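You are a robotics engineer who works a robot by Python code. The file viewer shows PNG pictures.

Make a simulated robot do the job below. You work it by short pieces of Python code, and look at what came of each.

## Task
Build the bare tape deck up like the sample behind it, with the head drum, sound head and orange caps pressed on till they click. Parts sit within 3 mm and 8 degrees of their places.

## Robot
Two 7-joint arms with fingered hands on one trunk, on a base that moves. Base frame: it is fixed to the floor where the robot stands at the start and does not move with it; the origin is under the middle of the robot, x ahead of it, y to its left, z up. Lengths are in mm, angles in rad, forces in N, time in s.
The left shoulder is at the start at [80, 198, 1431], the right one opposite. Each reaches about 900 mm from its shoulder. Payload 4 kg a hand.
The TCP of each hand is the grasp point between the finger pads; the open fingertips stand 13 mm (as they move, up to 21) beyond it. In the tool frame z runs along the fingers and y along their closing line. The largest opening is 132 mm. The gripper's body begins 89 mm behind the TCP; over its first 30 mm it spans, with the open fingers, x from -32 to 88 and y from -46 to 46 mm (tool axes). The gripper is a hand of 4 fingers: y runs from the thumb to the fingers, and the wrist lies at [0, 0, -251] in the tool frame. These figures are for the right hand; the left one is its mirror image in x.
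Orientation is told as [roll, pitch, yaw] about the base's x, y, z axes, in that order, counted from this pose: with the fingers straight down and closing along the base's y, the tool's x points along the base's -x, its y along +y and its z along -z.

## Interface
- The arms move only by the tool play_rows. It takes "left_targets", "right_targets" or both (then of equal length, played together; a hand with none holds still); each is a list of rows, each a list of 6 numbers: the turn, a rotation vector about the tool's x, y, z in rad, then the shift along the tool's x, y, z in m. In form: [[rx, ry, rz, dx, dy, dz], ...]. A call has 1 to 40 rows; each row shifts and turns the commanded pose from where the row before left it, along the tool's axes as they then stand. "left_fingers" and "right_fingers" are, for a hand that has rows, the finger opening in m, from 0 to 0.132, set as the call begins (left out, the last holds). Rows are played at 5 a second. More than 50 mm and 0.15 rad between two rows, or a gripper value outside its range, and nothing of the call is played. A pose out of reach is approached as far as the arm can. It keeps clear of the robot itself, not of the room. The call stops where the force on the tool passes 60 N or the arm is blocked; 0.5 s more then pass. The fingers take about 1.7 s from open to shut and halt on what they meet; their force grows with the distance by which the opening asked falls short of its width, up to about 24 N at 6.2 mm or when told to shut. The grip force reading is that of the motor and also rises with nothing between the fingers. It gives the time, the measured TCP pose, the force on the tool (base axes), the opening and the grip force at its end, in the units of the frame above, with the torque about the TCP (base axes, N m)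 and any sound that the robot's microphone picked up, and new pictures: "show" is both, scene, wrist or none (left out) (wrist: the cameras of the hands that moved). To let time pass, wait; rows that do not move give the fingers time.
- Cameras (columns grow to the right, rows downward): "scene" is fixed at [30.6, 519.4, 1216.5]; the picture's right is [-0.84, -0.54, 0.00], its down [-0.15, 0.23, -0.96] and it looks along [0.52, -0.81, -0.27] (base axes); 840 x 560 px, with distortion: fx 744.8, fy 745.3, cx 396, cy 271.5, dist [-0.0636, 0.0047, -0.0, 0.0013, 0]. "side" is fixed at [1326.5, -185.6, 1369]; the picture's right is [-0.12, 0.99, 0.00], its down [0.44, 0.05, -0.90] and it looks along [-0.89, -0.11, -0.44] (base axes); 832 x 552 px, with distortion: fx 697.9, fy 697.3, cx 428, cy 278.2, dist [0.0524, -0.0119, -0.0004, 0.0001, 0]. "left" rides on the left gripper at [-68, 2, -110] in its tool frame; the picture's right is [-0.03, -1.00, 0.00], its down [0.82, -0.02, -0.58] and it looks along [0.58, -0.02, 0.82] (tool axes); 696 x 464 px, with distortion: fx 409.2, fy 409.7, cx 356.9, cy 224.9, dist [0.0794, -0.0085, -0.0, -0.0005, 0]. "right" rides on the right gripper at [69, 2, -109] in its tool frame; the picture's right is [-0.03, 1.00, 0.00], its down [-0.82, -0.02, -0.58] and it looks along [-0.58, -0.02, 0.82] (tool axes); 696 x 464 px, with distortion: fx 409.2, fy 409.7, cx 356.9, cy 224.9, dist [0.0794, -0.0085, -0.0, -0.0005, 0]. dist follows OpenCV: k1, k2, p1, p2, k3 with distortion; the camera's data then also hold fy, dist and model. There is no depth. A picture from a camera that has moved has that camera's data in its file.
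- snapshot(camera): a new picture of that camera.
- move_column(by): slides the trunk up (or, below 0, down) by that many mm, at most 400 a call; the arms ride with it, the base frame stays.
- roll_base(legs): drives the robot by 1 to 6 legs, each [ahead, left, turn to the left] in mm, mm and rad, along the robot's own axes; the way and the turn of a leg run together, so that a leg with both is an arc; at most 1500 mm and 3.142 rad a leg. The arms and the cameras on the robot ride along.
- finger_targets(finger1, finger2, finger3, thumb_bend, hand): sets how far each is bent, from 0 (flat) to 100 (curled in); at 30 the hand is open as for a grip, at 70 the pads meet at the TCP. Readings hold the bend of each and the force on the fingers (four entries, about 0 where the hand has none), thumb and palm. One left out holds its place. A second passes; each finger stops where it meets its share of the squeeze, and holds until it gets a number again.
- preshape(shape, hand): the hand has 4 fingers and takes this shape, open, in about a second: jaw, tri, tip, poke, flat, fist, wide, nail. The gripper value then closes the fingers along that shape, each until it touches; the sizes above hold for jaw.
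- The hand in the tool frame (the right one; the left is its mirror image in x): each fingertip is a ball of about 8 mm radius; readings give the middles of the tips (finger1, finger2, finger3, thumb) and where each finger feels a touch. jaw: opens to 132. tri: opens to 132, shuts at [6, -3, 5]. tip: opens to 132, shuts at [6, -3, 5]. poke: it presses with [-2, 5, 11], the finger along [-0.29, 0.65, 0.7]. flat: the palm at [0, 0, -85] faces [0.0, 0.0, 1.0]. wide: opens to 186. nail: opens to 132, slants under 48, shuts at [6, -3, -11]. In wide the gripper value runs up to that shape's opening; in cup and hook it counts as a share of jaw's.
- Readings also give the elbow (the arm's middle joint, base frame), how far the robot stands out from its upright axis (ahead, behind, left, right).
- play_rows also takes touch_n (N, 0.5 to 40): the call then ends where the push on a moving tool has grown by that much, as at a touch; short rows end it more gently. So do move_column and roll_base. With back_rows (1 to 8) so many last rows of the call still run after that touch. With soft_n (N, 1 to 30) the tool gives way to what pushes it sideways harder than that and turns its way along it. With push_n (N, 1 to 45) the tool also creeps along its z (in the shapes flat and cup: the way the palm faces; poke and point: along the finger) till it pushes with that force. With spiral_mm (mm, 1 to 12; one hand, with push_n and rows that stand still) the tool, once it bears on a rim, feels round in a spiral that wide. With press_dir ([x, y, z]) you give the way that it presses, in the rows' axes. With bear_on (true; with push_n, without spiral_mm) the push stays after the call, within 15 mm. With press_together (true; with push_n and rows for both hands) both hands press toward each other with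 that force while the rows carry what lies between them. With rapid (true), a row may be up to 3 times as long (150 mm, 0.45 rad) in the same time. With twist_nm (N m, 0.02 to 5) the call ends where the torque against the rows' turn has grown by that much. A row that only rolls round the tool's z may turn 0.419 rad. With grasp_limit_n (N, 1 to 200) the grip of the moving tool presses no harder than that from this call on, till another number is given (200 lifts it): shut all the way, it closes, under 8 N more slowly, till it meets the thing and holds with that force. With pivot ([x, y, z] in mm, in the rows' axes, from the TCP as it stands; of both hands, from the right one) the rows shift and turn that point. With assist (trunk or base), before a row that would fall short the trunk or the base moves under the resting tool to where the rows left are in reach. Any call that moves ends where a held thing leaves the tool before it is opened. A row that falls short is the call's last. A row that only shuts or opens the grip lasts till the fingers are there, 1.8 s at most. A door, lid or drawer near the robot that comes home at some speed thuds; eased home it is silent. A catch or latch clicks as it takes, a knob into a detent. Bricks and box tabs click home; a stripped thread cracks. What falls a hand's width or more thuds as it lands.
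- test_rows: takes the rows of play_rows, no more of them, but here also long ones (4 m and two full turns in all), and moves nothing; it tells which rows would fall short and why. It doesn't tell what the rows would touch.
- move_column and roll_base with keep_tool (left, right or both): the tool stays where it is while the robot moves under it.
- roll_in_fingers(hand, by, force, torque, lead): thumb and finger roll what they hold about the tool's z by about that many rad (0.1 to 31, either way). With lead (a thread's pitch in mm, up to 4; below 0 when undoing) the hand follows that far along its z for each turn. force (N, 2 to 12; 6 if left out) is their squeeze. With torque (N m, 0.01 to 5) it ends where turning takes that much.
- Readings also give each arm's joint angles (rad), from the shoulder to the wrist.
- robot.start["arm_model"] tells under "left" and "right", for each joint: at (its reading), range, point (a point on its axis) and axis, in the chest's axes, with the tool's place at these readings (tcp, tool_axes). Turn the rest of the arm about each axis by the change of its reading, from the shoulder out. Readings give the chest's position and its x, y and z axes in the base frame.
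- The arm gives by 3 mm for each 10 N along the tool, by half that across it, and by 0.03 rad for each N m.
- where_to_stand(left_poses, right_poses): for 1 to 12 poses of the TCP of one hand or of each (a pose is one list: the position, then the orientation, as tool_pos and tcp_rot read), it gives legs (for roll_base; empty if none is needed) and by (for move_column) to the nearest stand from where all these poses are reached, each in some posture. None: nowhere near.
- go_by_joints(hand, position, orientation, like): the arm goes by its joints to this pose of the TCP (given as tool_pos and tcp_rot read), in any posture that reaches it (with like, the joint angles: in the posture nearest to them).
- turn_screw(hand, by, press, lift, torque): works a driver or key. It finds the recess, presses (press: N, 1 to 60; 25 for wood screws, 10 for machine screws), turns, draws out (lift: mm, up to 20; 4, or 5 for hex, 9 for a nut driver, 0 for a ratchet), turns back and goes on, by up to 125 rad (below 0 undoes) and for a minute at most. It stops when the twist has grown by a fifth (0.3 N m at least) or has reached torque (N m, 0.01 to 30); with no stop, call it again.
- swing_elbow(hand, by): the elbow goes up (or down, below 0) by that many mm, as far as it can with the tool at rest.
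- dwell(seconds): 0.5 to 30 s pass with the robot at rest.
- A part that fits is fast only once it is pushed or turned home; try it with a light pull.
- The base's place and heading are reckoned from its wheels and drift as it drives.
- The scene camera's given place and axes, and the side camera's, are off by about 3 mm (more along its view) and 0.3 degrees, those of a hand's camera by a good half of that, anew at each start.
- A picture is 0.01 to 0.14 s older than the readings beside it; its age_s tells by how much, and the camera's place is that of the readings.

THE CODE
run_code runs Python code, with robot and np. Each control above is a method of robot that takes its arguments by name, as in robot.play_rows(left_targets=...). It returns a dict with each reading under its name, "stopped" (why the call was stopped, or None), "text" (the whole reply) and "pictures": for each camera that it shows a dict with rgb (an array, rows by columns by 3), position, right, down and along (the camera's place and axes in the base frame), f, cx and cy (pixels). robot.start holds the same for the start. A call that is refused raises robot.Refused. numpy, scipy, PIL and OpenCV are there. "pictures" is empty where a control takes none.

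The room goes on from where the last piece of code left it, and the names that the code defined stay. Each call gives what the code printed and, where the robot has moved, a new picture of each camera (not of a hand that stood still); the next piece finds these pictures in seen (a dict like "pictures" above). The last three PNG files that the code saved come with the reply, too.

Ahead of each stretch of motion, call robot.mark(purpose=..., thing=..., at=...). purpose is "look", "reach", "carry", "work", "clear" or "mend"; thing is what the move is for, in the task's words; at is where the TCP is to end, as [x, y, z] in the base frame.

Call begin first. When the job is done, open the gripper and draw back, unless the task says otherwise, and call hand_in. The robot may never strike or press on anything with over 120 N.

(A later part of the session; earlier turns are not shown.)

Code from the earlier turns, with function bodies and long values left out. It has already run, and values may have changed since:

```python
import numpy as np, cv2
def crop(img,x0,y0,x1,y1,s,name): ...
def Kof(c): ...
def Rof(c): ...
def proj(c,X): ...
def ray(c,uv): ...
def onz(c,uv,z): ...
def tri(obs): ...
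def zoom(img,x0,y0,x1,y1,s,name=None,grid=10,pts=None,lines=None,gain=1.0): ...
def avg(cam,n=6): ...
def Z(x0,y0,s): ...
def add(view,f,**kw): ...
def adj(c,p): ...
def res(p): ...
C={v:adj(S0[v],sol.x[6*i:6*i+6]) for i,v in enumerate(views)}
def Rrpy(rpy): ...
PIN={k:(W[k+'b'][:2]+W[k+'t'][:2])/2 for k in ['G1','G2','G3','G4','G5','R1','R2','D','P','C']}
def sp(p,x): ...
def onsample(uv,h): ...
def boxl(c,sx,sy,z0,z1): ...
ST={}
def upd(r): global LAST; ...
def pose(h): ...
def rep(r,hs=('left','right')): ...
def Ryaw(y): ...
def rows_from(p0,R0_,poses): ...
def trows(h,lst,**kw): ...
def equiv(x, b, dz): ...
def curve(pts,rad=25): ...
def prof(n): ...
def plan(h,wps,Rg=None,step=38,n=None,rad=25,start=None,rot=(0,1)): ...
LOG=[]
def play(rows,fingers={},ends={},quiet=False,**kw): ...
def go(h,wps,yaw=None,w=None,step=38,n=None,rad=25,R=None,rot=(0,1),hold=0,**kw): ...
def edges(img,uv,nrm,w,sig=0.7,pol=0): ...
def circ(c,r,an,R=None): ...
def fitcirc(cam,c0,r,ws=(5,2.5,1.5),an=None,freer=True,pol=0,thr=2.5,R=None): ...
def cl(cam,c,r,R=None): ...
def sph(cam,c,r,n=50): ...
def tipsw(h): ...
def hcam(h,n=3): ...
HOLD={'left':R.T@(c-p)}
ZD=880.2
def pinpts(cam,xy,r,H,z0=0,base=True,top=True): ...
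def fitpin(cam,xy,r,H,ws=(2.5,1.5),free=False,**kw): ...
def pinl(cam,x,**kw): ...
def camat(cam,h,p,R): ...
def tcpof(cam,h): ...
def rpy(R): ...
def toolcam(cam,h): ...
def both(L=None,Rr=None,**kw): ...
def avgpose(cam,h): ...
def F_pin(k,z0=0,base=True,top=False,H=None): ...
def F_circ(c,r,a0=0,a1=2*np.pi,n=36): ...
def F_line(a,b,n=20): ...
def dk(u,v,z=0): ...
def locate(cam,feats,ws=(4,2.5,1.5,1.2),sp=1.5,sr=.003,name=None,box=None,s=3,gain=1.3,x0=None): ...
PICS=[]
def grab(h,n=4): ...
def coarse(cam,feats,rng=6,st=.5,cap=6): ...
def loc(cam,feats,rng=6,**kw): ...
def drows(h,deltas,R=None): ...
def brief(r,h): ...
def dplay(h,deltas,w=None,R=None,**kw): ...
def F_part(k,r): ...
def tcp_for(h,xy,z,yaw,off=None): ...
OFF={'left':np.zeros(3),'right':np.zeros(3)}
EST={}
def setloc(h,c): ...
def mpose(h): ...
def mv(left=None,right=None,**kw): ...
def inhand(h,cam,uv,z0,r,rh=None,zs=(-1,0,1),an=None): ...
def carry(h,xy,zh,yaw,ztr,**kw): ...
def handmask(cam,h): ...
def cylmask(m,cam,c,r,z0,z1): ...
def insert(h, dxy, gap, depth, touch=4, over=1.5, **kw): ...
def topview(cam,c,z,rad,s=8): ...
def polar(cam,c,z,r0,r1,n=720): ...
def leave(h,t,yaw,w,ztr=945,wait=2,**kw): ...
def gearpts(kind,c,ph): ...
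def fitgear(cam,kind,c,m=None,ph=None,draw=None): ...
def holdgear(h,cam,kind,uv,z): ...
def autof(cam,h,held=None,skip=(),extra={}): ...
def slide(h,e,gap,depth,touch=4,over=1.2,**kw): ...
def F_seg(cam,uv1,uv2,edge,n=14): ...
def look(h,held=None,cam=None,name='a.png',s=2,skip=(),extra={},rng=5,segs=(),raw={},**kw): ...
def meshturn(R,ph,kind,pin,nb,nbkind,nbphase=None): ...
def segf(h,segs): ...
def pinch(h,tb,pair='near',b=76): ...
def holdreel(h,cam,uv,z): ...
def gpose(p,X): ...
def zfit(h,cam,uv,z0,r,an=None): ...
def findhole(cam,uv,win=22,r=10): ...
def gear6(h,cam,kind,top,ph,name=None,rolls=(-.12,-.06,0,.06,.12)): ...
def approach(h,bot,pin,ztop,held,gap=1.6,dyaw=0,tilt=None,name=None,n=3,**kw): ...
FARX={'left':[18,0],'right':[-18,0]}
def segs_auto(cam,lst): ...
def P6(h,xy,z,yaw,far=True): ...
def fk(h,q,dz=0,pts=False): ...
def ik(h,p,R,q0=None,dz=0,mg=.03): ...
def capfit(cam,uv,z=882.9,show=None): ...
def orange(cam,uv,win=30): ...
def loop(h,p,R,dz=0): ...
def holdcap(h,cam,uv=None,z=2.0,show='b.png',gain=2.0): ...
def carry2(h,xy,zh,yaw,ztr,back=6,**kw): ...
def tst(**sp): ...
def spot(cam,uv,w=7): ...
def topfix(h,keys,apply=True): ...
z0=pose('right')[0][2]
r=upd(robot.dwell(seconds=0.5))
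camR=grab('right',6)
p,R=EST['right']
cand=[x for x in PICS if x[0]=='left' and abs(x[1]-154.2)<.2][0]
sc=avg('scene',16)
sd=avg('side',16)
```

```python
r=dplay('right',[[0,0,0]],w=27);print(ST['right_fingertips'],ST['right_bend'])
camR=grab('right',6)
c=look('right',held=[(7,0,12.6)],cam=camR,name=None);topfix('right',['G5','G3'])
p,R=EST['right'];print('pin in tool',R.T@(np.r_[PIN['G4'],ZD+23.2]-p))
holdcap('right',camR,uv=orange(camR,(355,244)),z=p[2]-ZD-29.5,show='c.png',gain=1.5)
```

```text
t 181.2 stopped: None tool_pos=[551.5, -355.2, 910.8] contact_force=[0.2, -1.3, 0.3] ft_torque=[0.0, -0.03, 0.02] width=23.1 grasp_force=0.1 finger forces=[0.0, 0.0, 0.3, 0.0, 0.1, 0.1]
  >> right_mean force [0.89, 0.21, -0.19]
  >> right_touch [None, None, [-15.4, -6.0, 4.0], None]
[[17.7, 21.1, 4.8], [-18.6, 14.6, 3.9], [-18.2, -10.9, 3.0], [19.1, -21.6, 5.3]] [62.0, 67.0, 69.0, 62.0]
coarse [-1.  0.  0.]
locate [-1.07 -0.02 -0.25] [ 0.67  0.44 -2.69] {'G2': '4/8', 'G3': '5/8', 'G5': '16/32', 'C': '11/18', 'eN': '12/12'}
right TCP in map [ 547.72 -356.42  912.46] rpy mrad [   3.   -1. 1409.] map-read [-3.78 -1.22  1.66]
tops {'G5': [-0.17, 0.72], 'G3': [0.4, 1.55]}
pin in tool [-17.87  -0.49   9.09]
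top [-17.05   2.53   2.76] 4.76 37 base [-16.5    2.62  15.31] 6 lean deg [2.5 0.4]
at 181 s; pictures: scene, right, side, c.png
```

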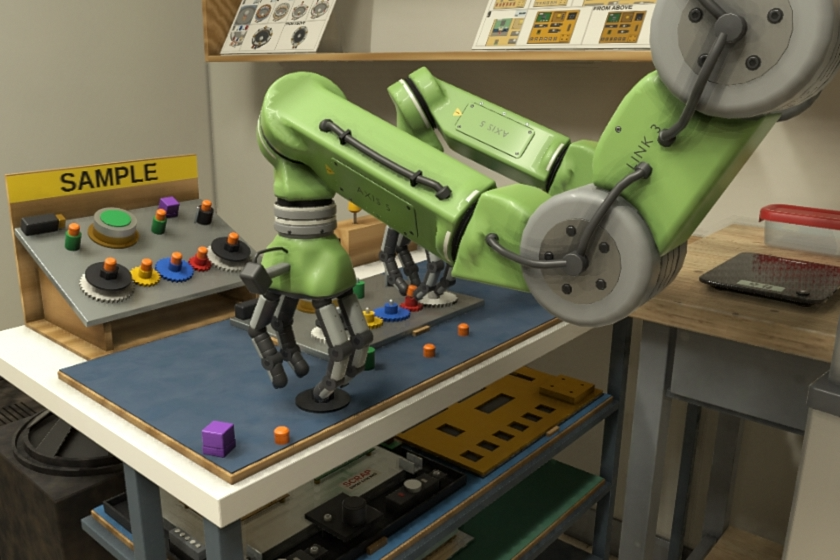

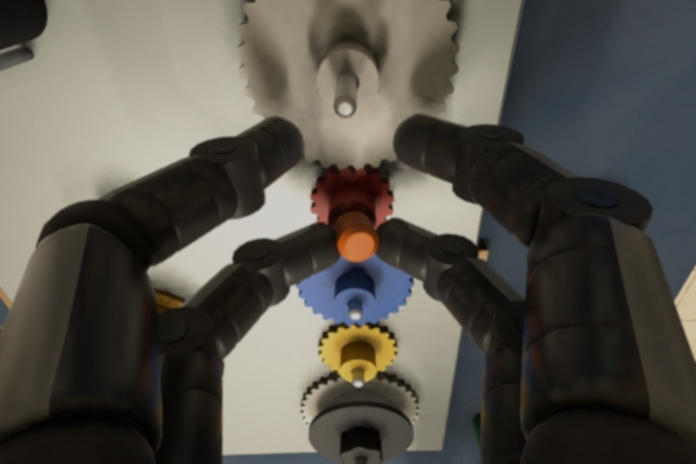

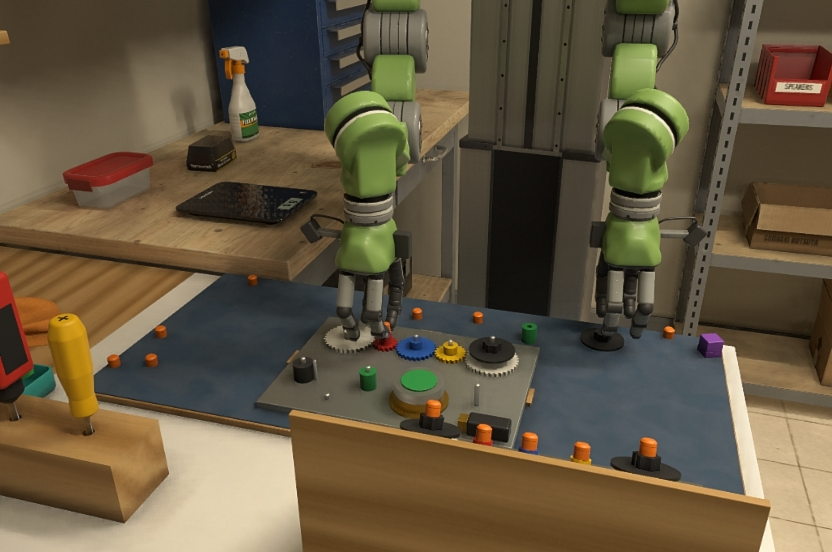

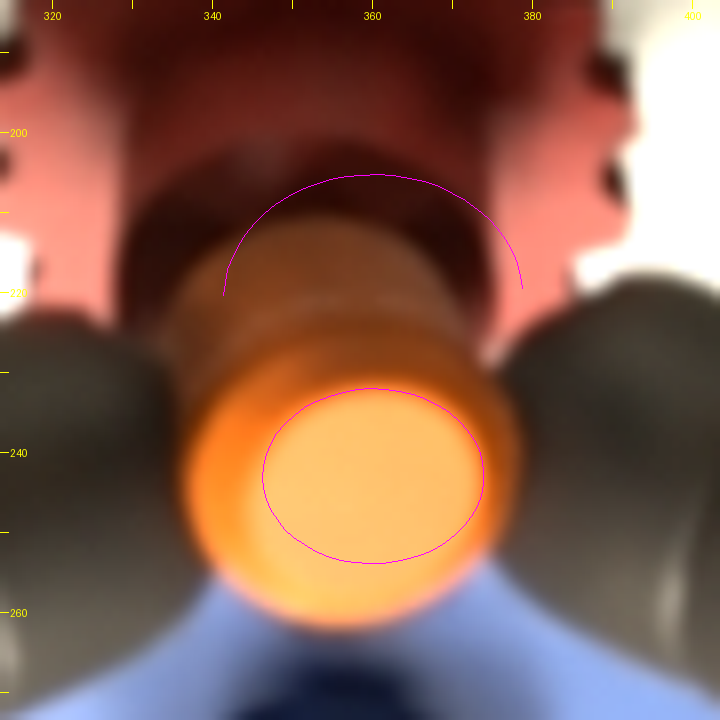

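```python
r=dplay('right',[[0,0,0]],w=38);print(ST['right_fingertips'],ST['right_bend'])
camR=grab('right',6)
holdcap('right',camR,uv=orange(camR,(355,244)),z=p[2]-ZD-29.5,show='c.png',gain=1.5)
```

```text
t 182.2 stopped: None tool_pos=[551.5, -355.2, 910.9] contact_force=[-0.7, -0.1, -0.2] ft_torque=[0.0, 0.01, 0.0] width=37.5 grasp_force=0.1 finger forces=[0.0, 0.0, 0.0, 0.1, 0.0, 0.1]
  >> right_mean force [0.23, -0.16, -0.05]
[[17.7, 26.2, 5.5], [-17.8, 26.1, 4.3], [-18.8, -26.2, 4.9], [18.8, -26.8, 5.3]] [59.0, 59.0, 58.0, 58.0]
top [-18.49  -0.5    2.76] 5.01 44 base [-17.77  -0.59  15.31] 20 lean deg [ 3.3 -0.4]
at 182 s; pictures: scene, right, side, c.png
```

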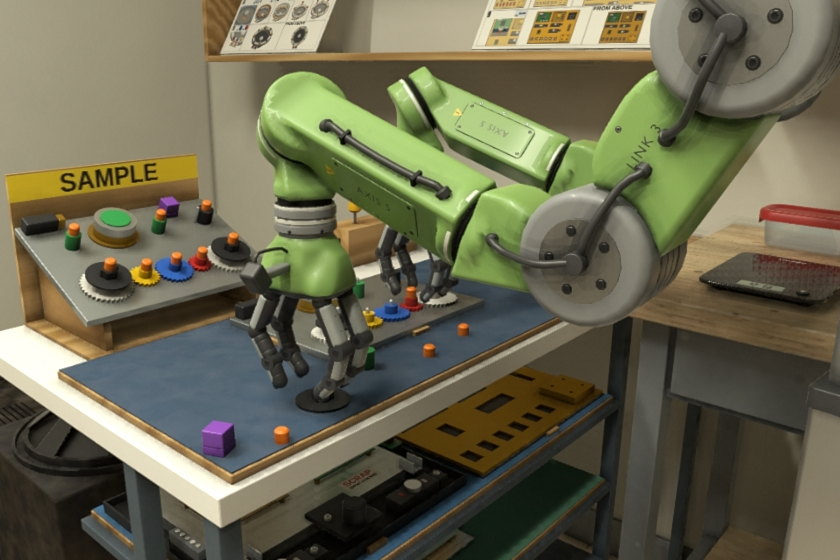

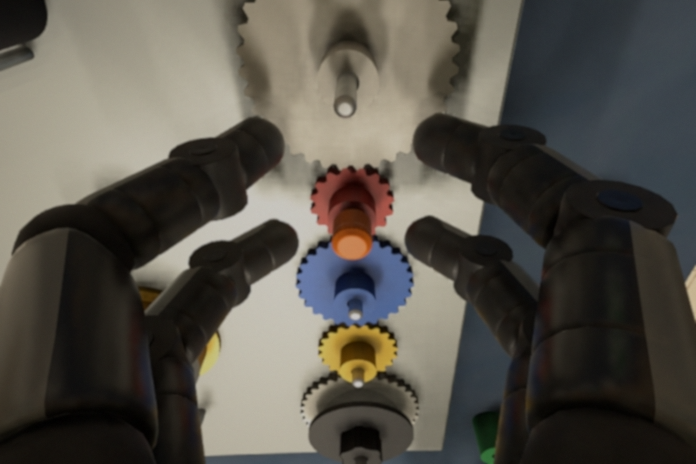

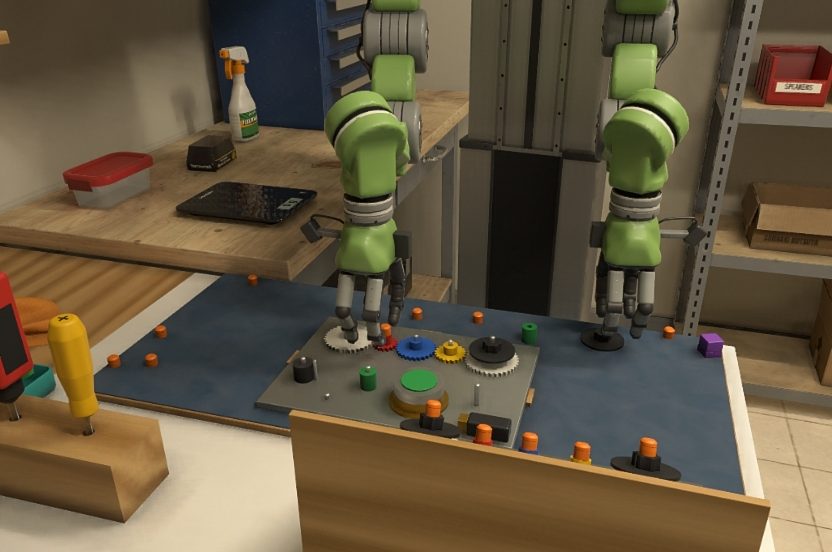

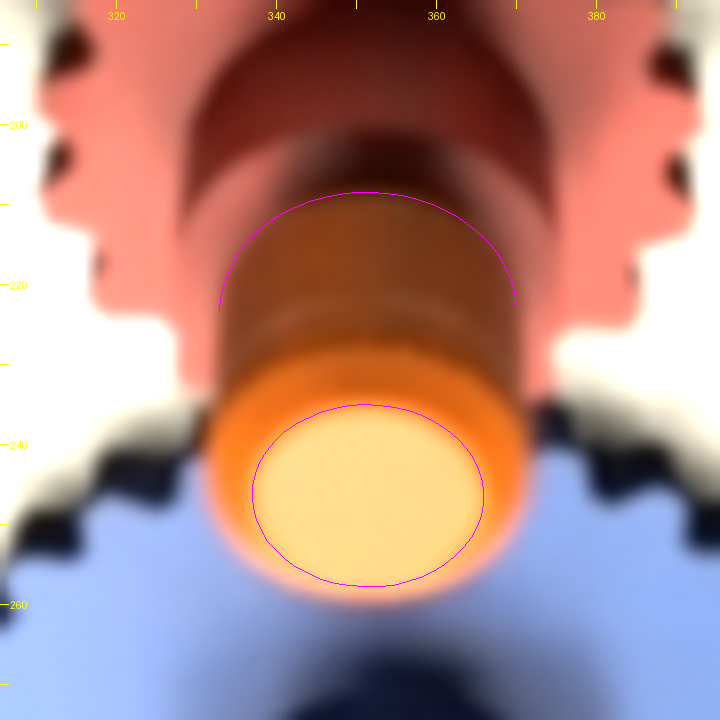

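```python
robot.mark(purpose='work',thing='orange cap: press till it clicks',at=(pose('right')[0]-[0,0,2]).tolist())
r=dplay('right',[[0,0,0]]*7,w=0,grasp_limit_n=200);print(ST['right_fingertips'],ST['right_bend'])
camR=grab('right',6)
holdcap('right',camR,uv=orange(camR,(352,245)),z=2.,show='c.png',gain=1.5)
```

```text
t 185.0 stopped: None tool_pos=[552.0, -354.1, 911.5] contact_force=[0.9, 2.3, -1.0] ft_torque=[-0.01, 0.01, 0.01] width=1.6 grasp_force=24.3 finger forces=[0.0, 19.2, 19.6, 0.1, 0.0, 0.0]
  >> right_mean force [0.35, 0.89, -0.09]
  >> right_touch [None, [-15.8, 5.3, 4.6], [-17.2, -5.8, 3.6], None]
[[17.8, 6.2, 4.4], [-17.9, 10.0, 4.1], [-18.2, -10.6, 4.2], [19.1, -3.5, 4.0]] [71.0, 70.0, 69.0, 71.0]
top [-15.11  -0.58   2.  ] 5.1 41 base [-16.25  -0.61  14.55] 30 lean deg [-5.2 -0.1]
at 185 s; pictures: scene, right, side, c.png
```

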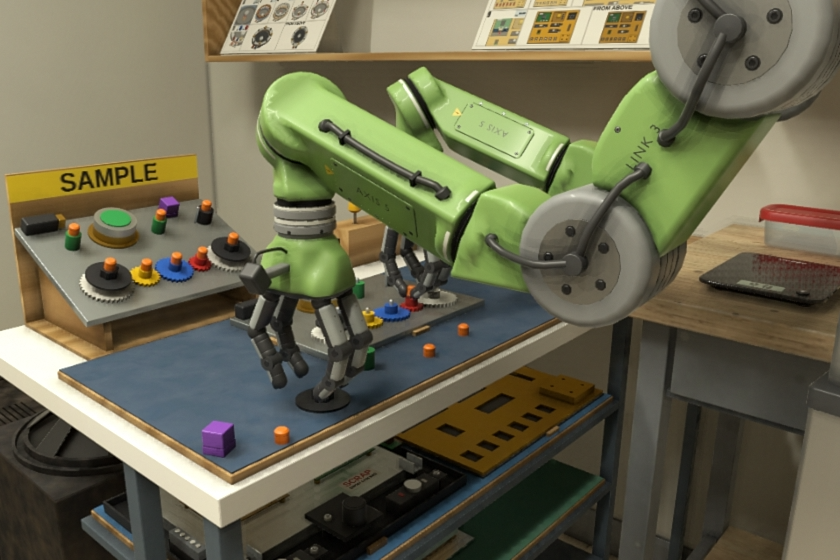

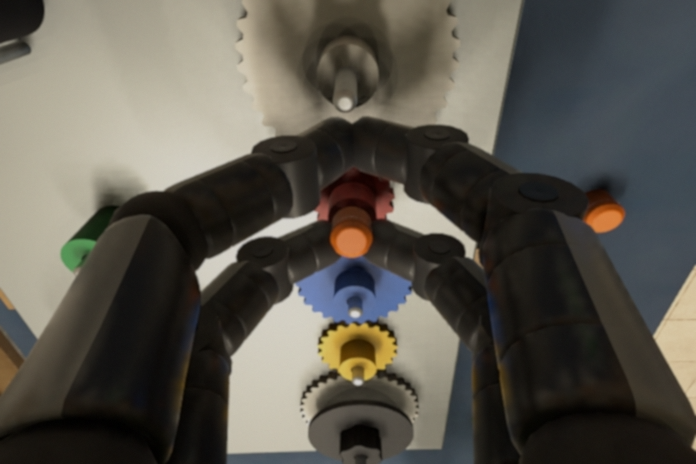

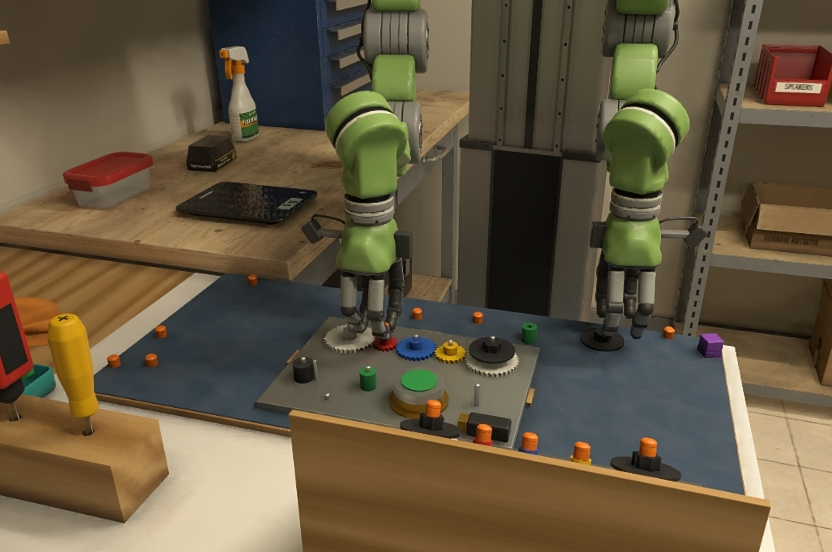

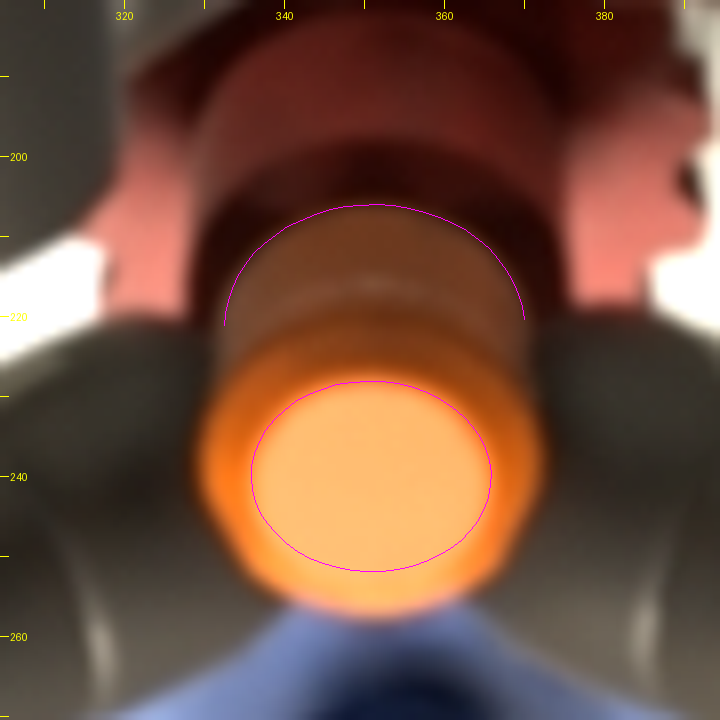

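```python
z0=pose('right')[0][2]
r=dplay('right',[[0,0,0]]*5,push_n=18);EST.pop('right',None)
print('down',z0-pose('right')[0][2],ST['right_fingertips'])
camR=grab('right',6);holdcap('right',camR,uv=orange(camR,(352,245)),z=0,show='c.png',gain=1.5)
```

```text
t 186.4 stopped: None tool_pos=[554.7, -350.1, 905.2] contact_force=[5.2, 10.4, 14.2] ft_torque=[0.25, -0.11, -0.05] width=1.5 grasp_force=24.4 finger forces=[0.0, 0.0, 0.0, 0.0, 0.0, 0.0]
  >> right_mean force [2.67, 8.16, 10.1]
down 6.2999999999999545 [[18.2, 4.1, 2.3], [-17.9, -0.1, -0.9], [-18.4, -6.5, 2.0], [19.2, -2.1, 3.5]]
top [-13.18   2.07   0.  ] 5.19 40 base [-13.46   2.34  12.55] 24 lean deg [-1.3  1.2]
at 186 s; pictures: scene, right, side, c.png
```

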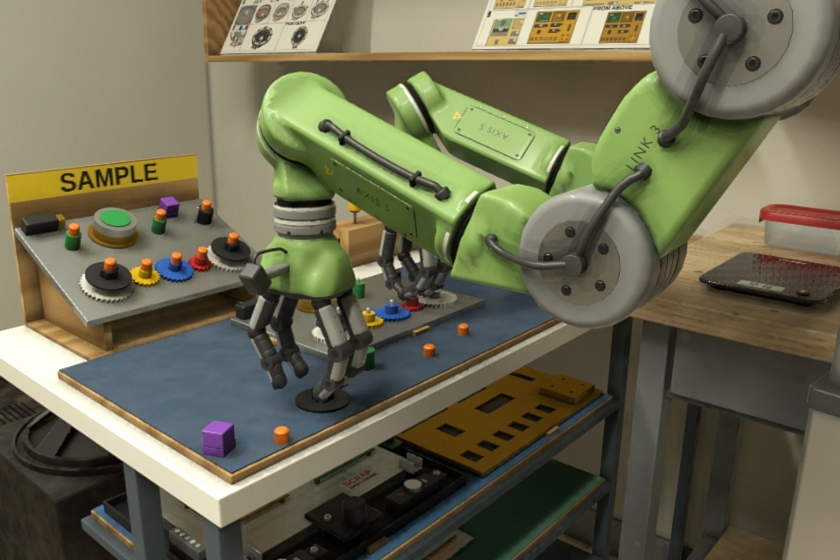

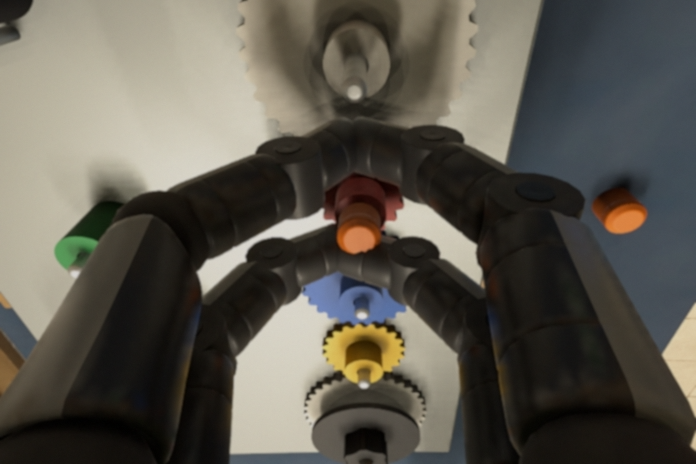

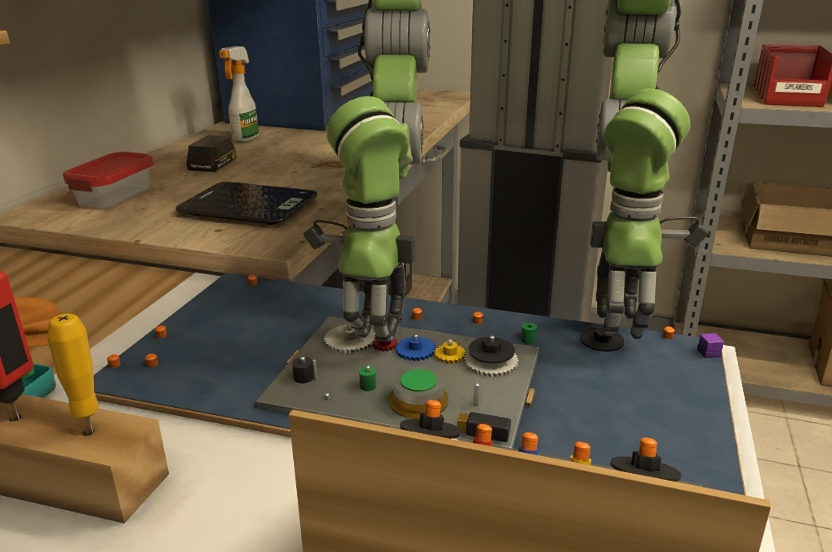

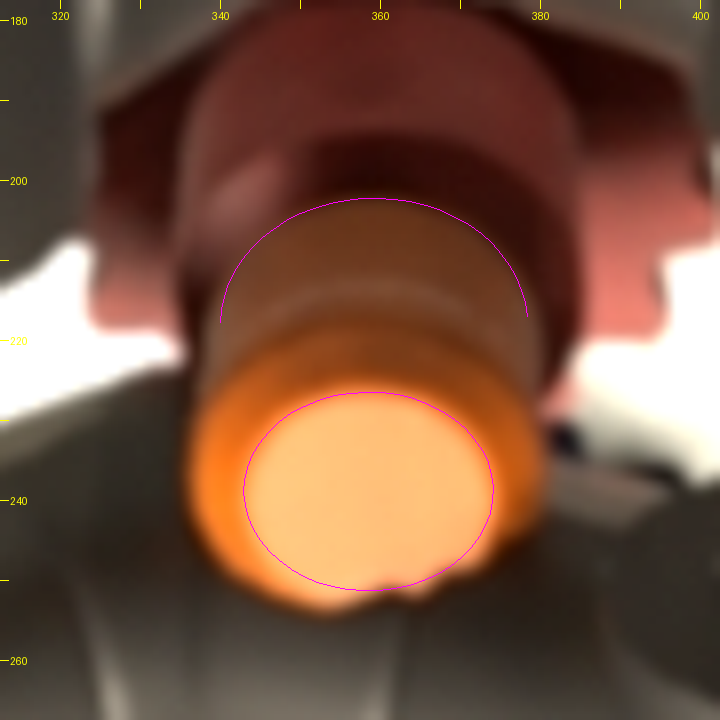

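```python
robot.mark(purpose='mend',thing='orange cap: free the fingers',at=(pose('right')[0]+[0,1,1]).tolist())
r=dplay('right',[[1.5,4,4],[.3,1.5,3],[0,0,0]],R=Ryaw(1.41));EST.pop('right',None);print(ST['right_fingertips'])
camR=grab('right',6);zoom(camR['rgb'],260,130,460,330,5,'c.png',gain=1.6)
```

```text
t 187.1 stopped: None tool_pos=[555.5, -348.8, 905.8] contact_force=[0.4, 2.1, 3.1] ft_torque=[0.04, -0.01, -0.06] width=1.2 grasp_force=24.2 finger forces=[0.1, 0.0, 0.0, 0.0, 0.0, 0.0]
[[18.2, 4.1, 2.3], [-18.3, 0.1, -1.5], [-18.4, -6.5, 2.0], [19.2, -2.1, 3.5]]
at 187 s; pictures: scene, side, c.png
```

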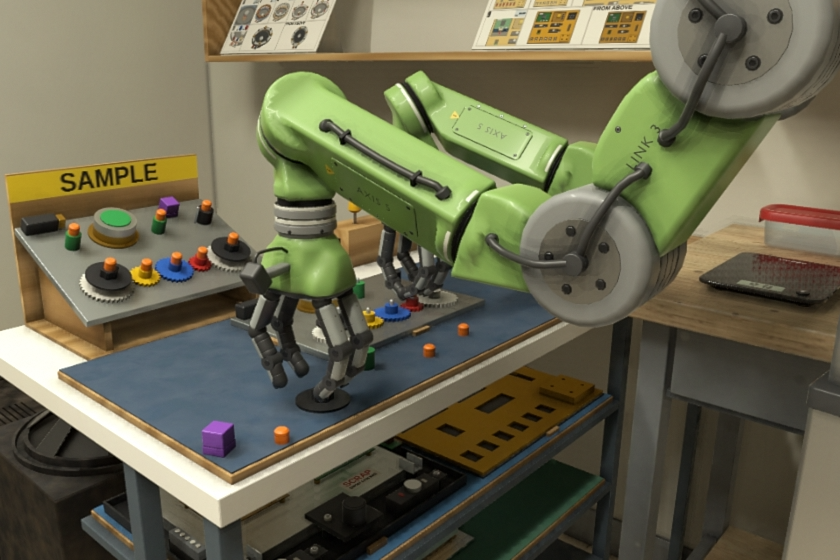

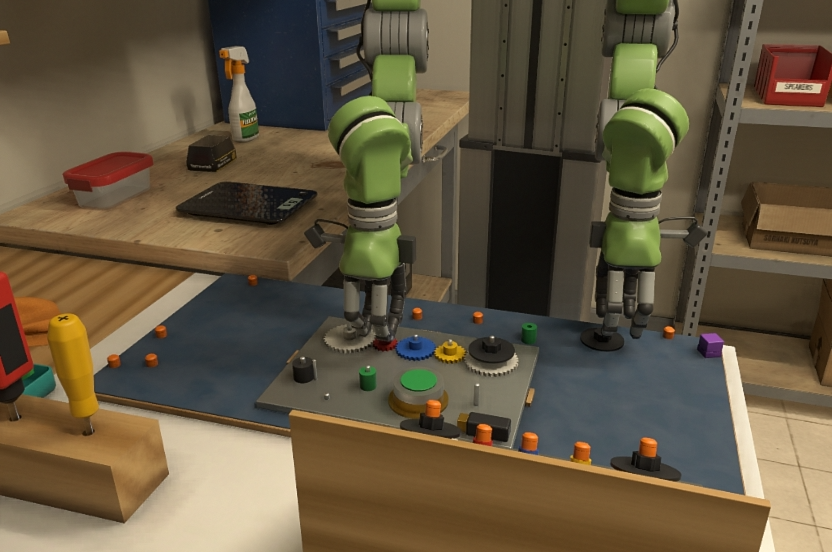

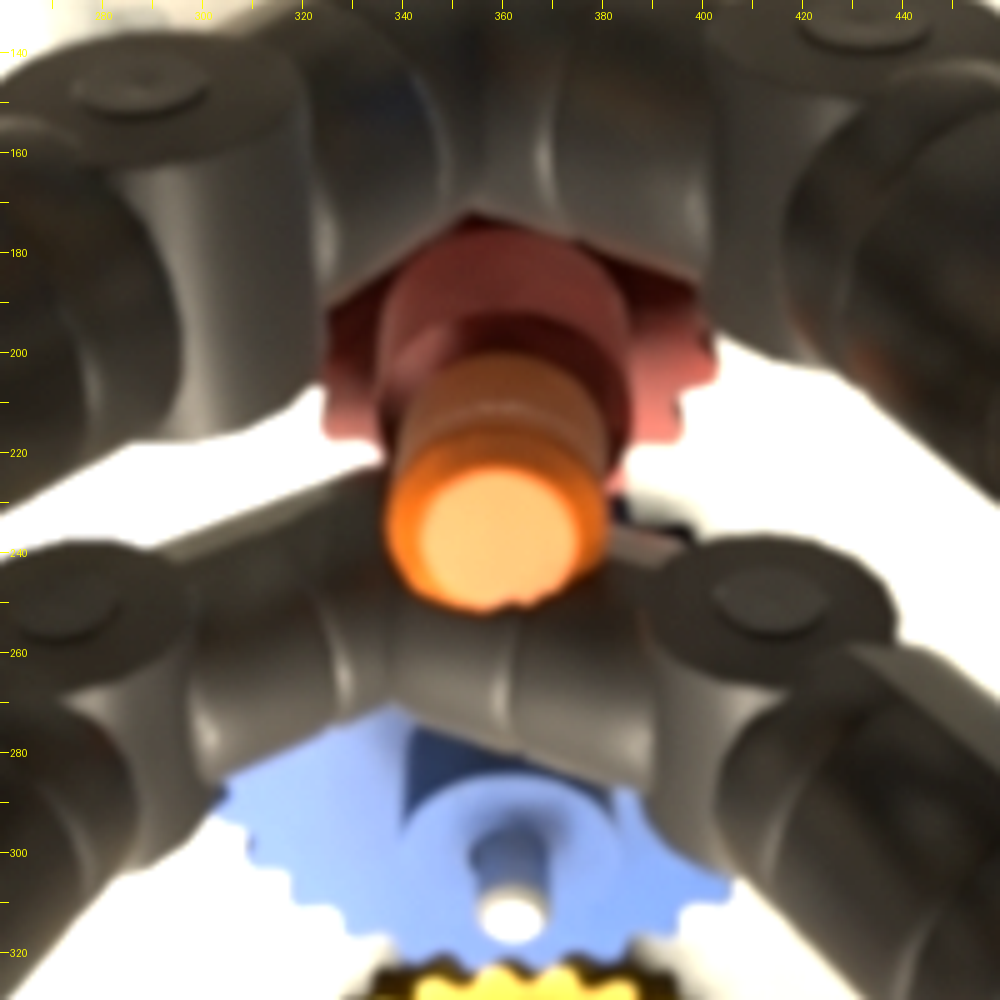

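```python
sd=avg('side',12);sc=avg('scene',12)
for nm,im,fn in(('side',sd,'a.png'),('scene',sc,'b.png')):
    cam=C[nm];u,v=proj(cam,np.r_[PIN['G4'],ZD+22])[0].round().astype(int);an=np.linspace(0,6.29,40)
    zoom(im['rgb'],u-40,v-35,u+40,v+25,13,fn,gain=1.6,lines=[proj(cam,circ(np.r_[PIN['G4'],ZD+z],r_,an)) for z,r_ in((29.5,4.8),(16.05,9.05))])
c=look('right',held=[(7,0,12.6)],cam=camR,name=None);topfix('right',['G5','G3'])
p,R=EST['right'];print('pin in tool',R.T@(np.r_[PIN['G4'],ZD+23.2]-p),'G5',R.T@(np.r_[PIN['G5'],ZD+37.3]-p))
print(LOG[-2]);print(LOG[-1])
```

```text
coarse [0.5 4.  0. ]
locate [-0.02  3.97 -0.35] [-1.07 -3.35 -2.35] {'G2': '2/8', 'G3': '1/8', 'G5': '13/32', 'C': '5/13', 'eN': '10/10'}
right TCP in map [ 551.97 -346.91  907.15] rpy mrad [  -5.   -3. 1408.] map-read [-3.53  1.89  1.35]
tops {'G5': [1.31, -0.33], 'G3': [0.74, 3.41]}
pin in tool [-8.34  1.4   3.77] G5 [ 41.89   1.14 -10.5 ]
time_s: 186.4
left_tool_pos: [487.2, -33.8, 908.4]
left_tcp_rot: [0.002, -0.001, 1.61]
left_contact_force: [-0.1, -0.2, 0.2]
left_mean force: [0.31, 0.07, 0.01]
left_ft_torque: [0.0, -0.02, 0.02]
left_width: 37.4
left_grasp_force: 0.0
left_shape: tip
left_bend: [59.0, 59.0, 59.0, 59.0]
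left_finger forces: [0.0, 0.1, 0.0, 0.1, 0.0, 0.0]
left_fingertips: [[-17.8, 25.5, 5.6], [17.4, 26.1, 5.3], [18.2, -25.4, 5.3], [-18.0, -26.2, 5.1]]
left_joint angles: [0.192, -0.613, 0.92, 1.625, 2.149, 2.508, -0.871]
left_elbow: [190.6, -9.5, 1084.0]
right_tool_pos: [554.7, -350.1, 905.2]
right_tcp_rot: [-0.007, -0.012, 1.413]
right_contact_force: [5.2, 10.4, 14.2]
right_mean force: [2.67, 8.16, 10.1]
right_ft_torque: [0.25, -0.11, -0.05]
right_width: 1.5
right_grasp_force: 24.4
right_shape: tip
right_bend: [72.0, 75.0, 72.0, 73.0]
right_finger forces: [0.0, 0.0, 0.0, 0.0, 0.0, 0.0]
right_fingertips: [[18.2, 4.1, 2.3], [-17.9, -0.1, -0.9], [-18.4, -6.5, 2.0], [19.2, -2.1, 3.5]]
right_joint angles: [-0.356, 0.241, 0.323, 1.356, 2.203, 2.457, -0.709]
right_elbow: [253.0, -377.9, 1088.9]
right joints allow a turn about the tool's z of: [3.665, -2.443]
trunk travel left (down, up): [-781.0, 59.0]
robot x, y, heading: [68.3, -179.0, -0.277]
stands out: [570.0, 275.0, 348.0, 282.0]
chest position: [72.0, -177.6, 1371.2]
chest axes: [[0.9621, -0.2728, -0.0006], [0.2728, 0.9621, -0.0024], [0.0012, 0.0021, 1.0]]
time_s: 187.1
left_tool_pos: [487.2, -34.0, 908.2]
left_tcp_rot: [0.001, -0.001, 1.608]
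left_contact_force: [0.0, 0.5, 0.4]
left_ft_torque: [0.0, -0.01, 0.0]
left_width: 37.4
left_grasp_force: 0.1
left_shape: tip
left_bend: [59.0, 59.0, 59.0, 59.0]
left_finger forces: [0.1, 0.1, 0.1, 0.0, 0.0, 0.0]
left_fingertips: [[-17.8, 25.5, 5.6], [17.4, 26.1, 5.3], [18.2, -25.4, 5.3], [-18.0, -26.2, 5.1]]
left_joint angles: [0.195, -0.613, 0.922, 1.625, 2.149, 2.51, -0.874]
left_elbow: [188.0, -10.8, 1082.3]
right_tool_pos: [555.5, -348.8, 905.8]
right_tcp_rot: [-0.001, -0.006, 1.41]
right_contact_force: [0.4, 2.1, 3.1]
right_ft_torque: [0.04, -0.01, -0.06]
right_width: 1.2
right_grasp_force: 24.2
right_shape: tip
right_bend: [72.0, 75.0, 72.0, 73.0]
right_finger forces: [0.1, 0.0, 0.0, 0.0, 0.0, 0.0]
right_fingertips: [[18.2, 4.1, 2.3], [-18.3, 0.1, -1.5], [-18.4, -6.5, 2.0], [19.2, -2.1, 3.5]]
right_joint angles: [-0.367, 0.246, 0.328, 1.346, 2.182, 2.473, -0.712]
right_elbow: [253.5, -376.1, 1089.6]
right joints allow a turn about the tool's z of: [3.665, -2.443]
trunk travel left (down, up): [-781.0, 59.0]
robot x, y, heading: [68.1, -179.2, -0.279]
stands out: [572.0, 275.0, 347.0, 285.0]
chest position: [72.5, -179.3, 1371.4]
chest axes: [[0.9618, -0.2737, -0.0018], [0.2737, 0.9618, -0.0006], [0.0019, 0.0001, 1.0]]
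at 187 s; pictures: a.png, b.png
```

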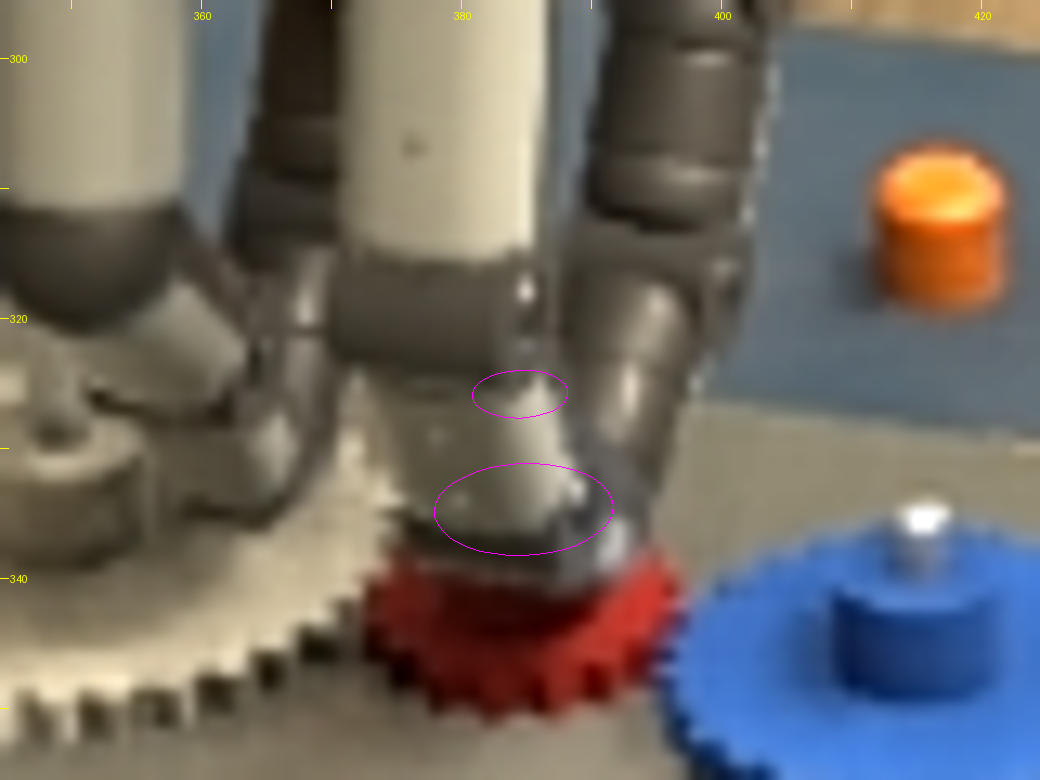

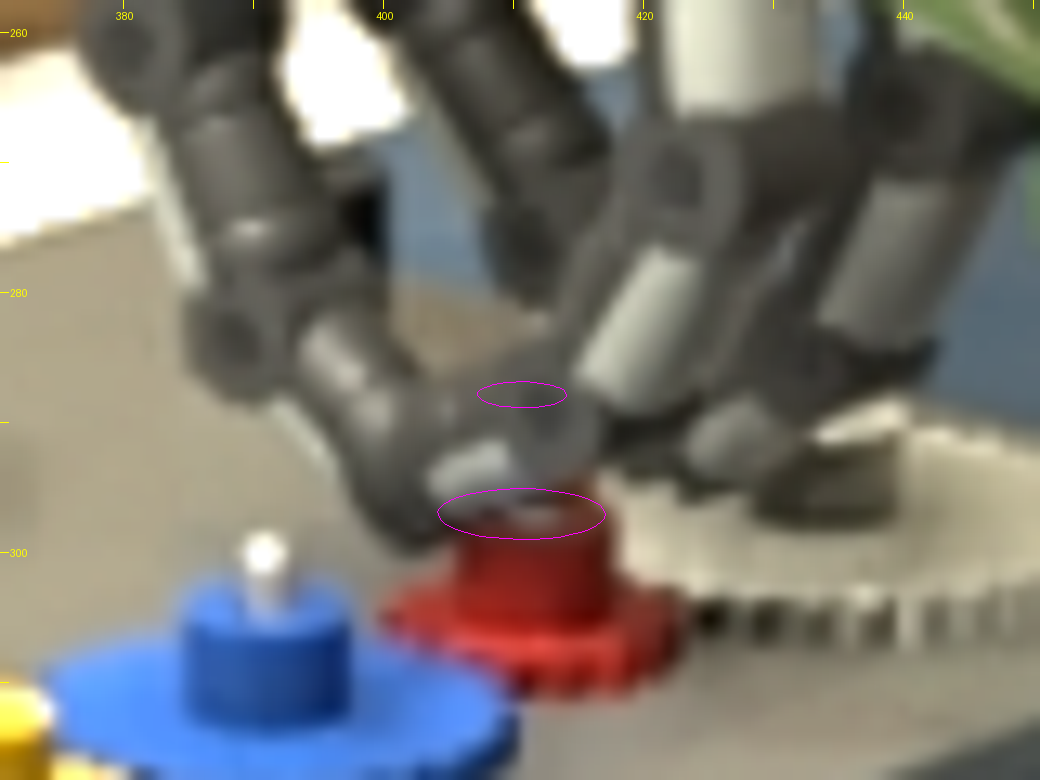

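```python
R=Ryaw(1.41)
robot.mark(purpose='mend',thing='orange cap: free the fingers',at=(pose('right')[0]+[1,7,22]).tolist())
r=dplay('right',[R@np.array([-4,0,0])+[0,0,2],R@np.array([-3,0,0])+[0,0,2]],R=R,grasp_limit_n=8);EST.pop('right',None)
camR=grab('right',4);zoom(camR['rgb'],260,130,460,330,4,'b.png',gain=1.6)
print(ST['right_fingertips'])
```

```text
t 188.2 stopped: None tool_pos=[555.0, -342.4, 908.0] contact_force=[-1.1, 0.0, -0.2] ft_torque=[-0.01, -0.02, -0.03] width=0.0 grasp_force=8.6 finger forces=[0.0, 0.0, 0.0, 0.0, 0.0, 0.1]
[[17.4, 4.9, 4.1], [-18.4, 1.4, 0.2], [-18.1, -6.6, 3.4], [19.2, -2.8, 4.3]]
at 188 s; pictures: scene, right, side, b.png
```

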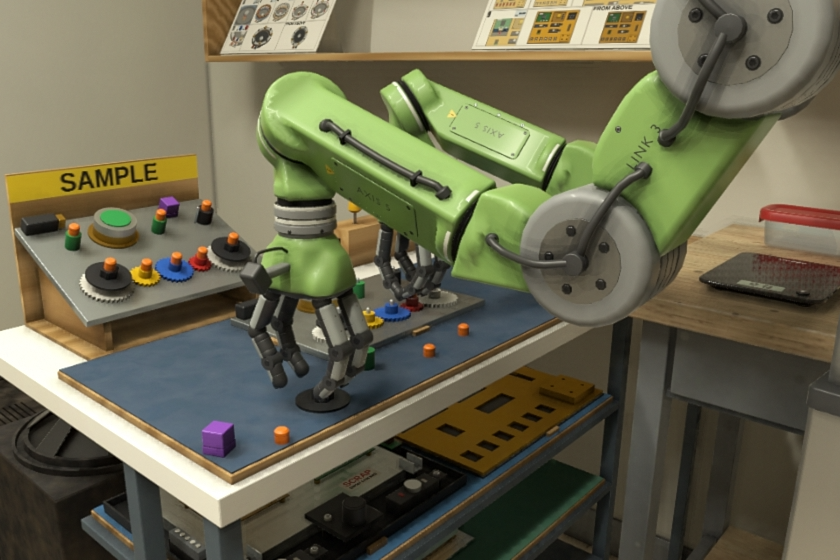

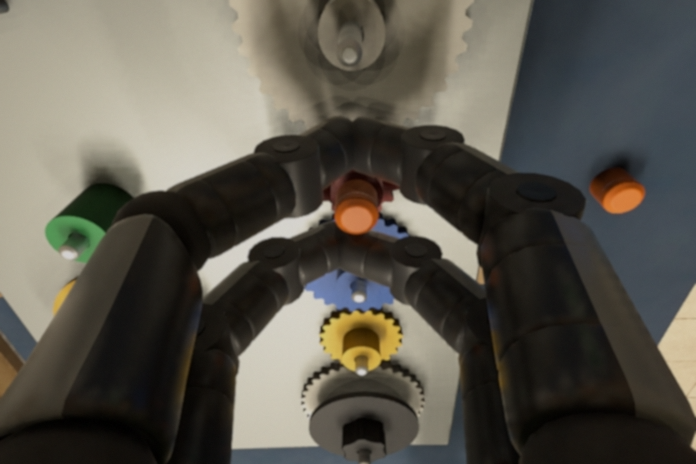

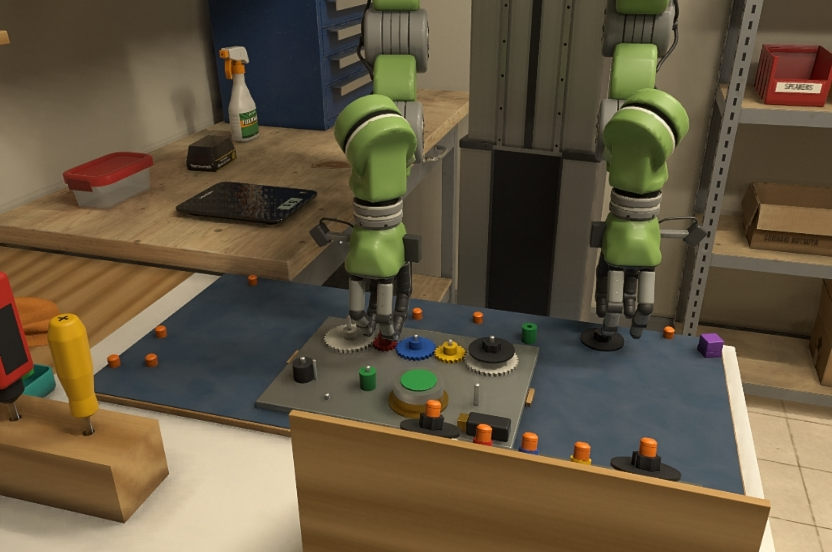

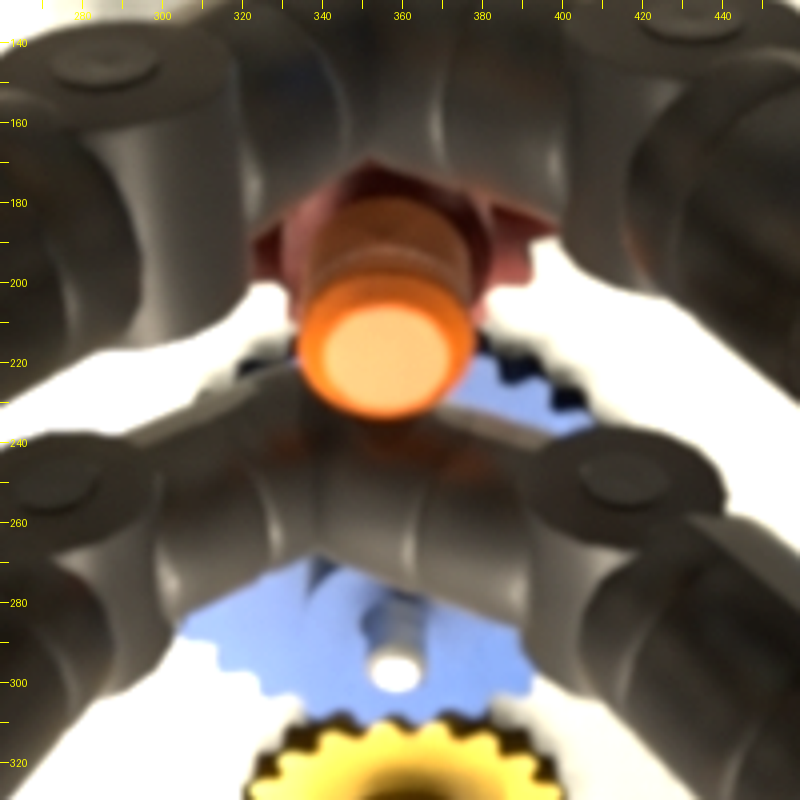

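```python
OFF['right']=np.array([-3.7,-1.8,0.6]);EST.pop('right',None)
p,R=mpose('right');t=tcp_for('right',PIN['G4'],929.5,1.41,FARX['right'])
robot.mark(purpose='reach',thing='orange cap: fingertips over its top',at=(t-OFF['right']).tolist())
r=mv(right=dict(wps=[np.r_[p[:2],931],t],yaw=1.41,w=16,rad=8,n=5))
r=dplay('right',[[0,0,0]],w=0,grasp_limit_n=10);print(ST['right_fingertips'],ST['right_bend'])
camR=grab('right',6);HOLD['right']=np.array([-18,0,20.])
c=look('right',held=[(7,0,12.6)],cam=camR,name='a.png');topfix('right',['G5','G3'])
p,R=EST['right'];print('pin in tool',R.T@(np.r_[PIN['G4'],ZD+30.7]-p))
```

```text
right t 189.6 stopped: None tool_pos=[552.4, -356.0, 928.2] contact_force=[0.5, -0.9, 0.2] ft_torque=[-0.03, 0.01, -0.02] width=16.7 grasp_force=0.0 finger forces=[0.0, 0.0, 0.1, 0.1, 0.1, 0.1]
   tips [[18.5, 16.1, 5.3], [-17.9, 15.7, 4.7], [-18.3, -16.6, 5.2], [19.3, -14.9, 5.7]] read+off-aim [ 0.64 -0.05 -0.7 ] j [-0.35  0.21  0.43  1.34  2.08  2.6  -0.83]
t 190.9 stopped: None tool_pos=[552.4, -355.8, 928.2] contact_force=[0.2, 0.1, -0.1] ft_torque=[-0.01, -0.03, -0.01] width=0.0 grasp_force=10.2 finger forces=[0.0, 0.1, 0.0, 0.0, 0.0, 0.1]
  >> right_mean force [-0.07, 0.11, 0.21]
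[[17.8, 6.4, 4.5], [-17.3, 6.6, 5.2], [-17.9, -6.0, 5.7], [18.8, -5.9, 5.3]] [71.0, 71.0, 71.0, 70.0]
coarse [-1.5 -0.5  0. ]
locate [-1.16 -0.49 -0.35] [0.72 1.52 0.06] {'G1': '5/8', 'G2': '4/8', 'G3': '4/8', 'G5': '15/32', 'C': '21/31', 'S': '12/17', 'eL': '11/12', 'eN': '7/11'}
right TCP in map [ 548.58 -357.59  928.68] rpy mrad [   3.    0. 1413.] map-read [-3.82 -1.79  0.48]
tops {'G5': [0.09, -0.08], 'G3': [0.14, -0.21]}
pin in tool [-17.64   0.25  17.78]
at 191 s; pictures: scene, right, side, a.png
```

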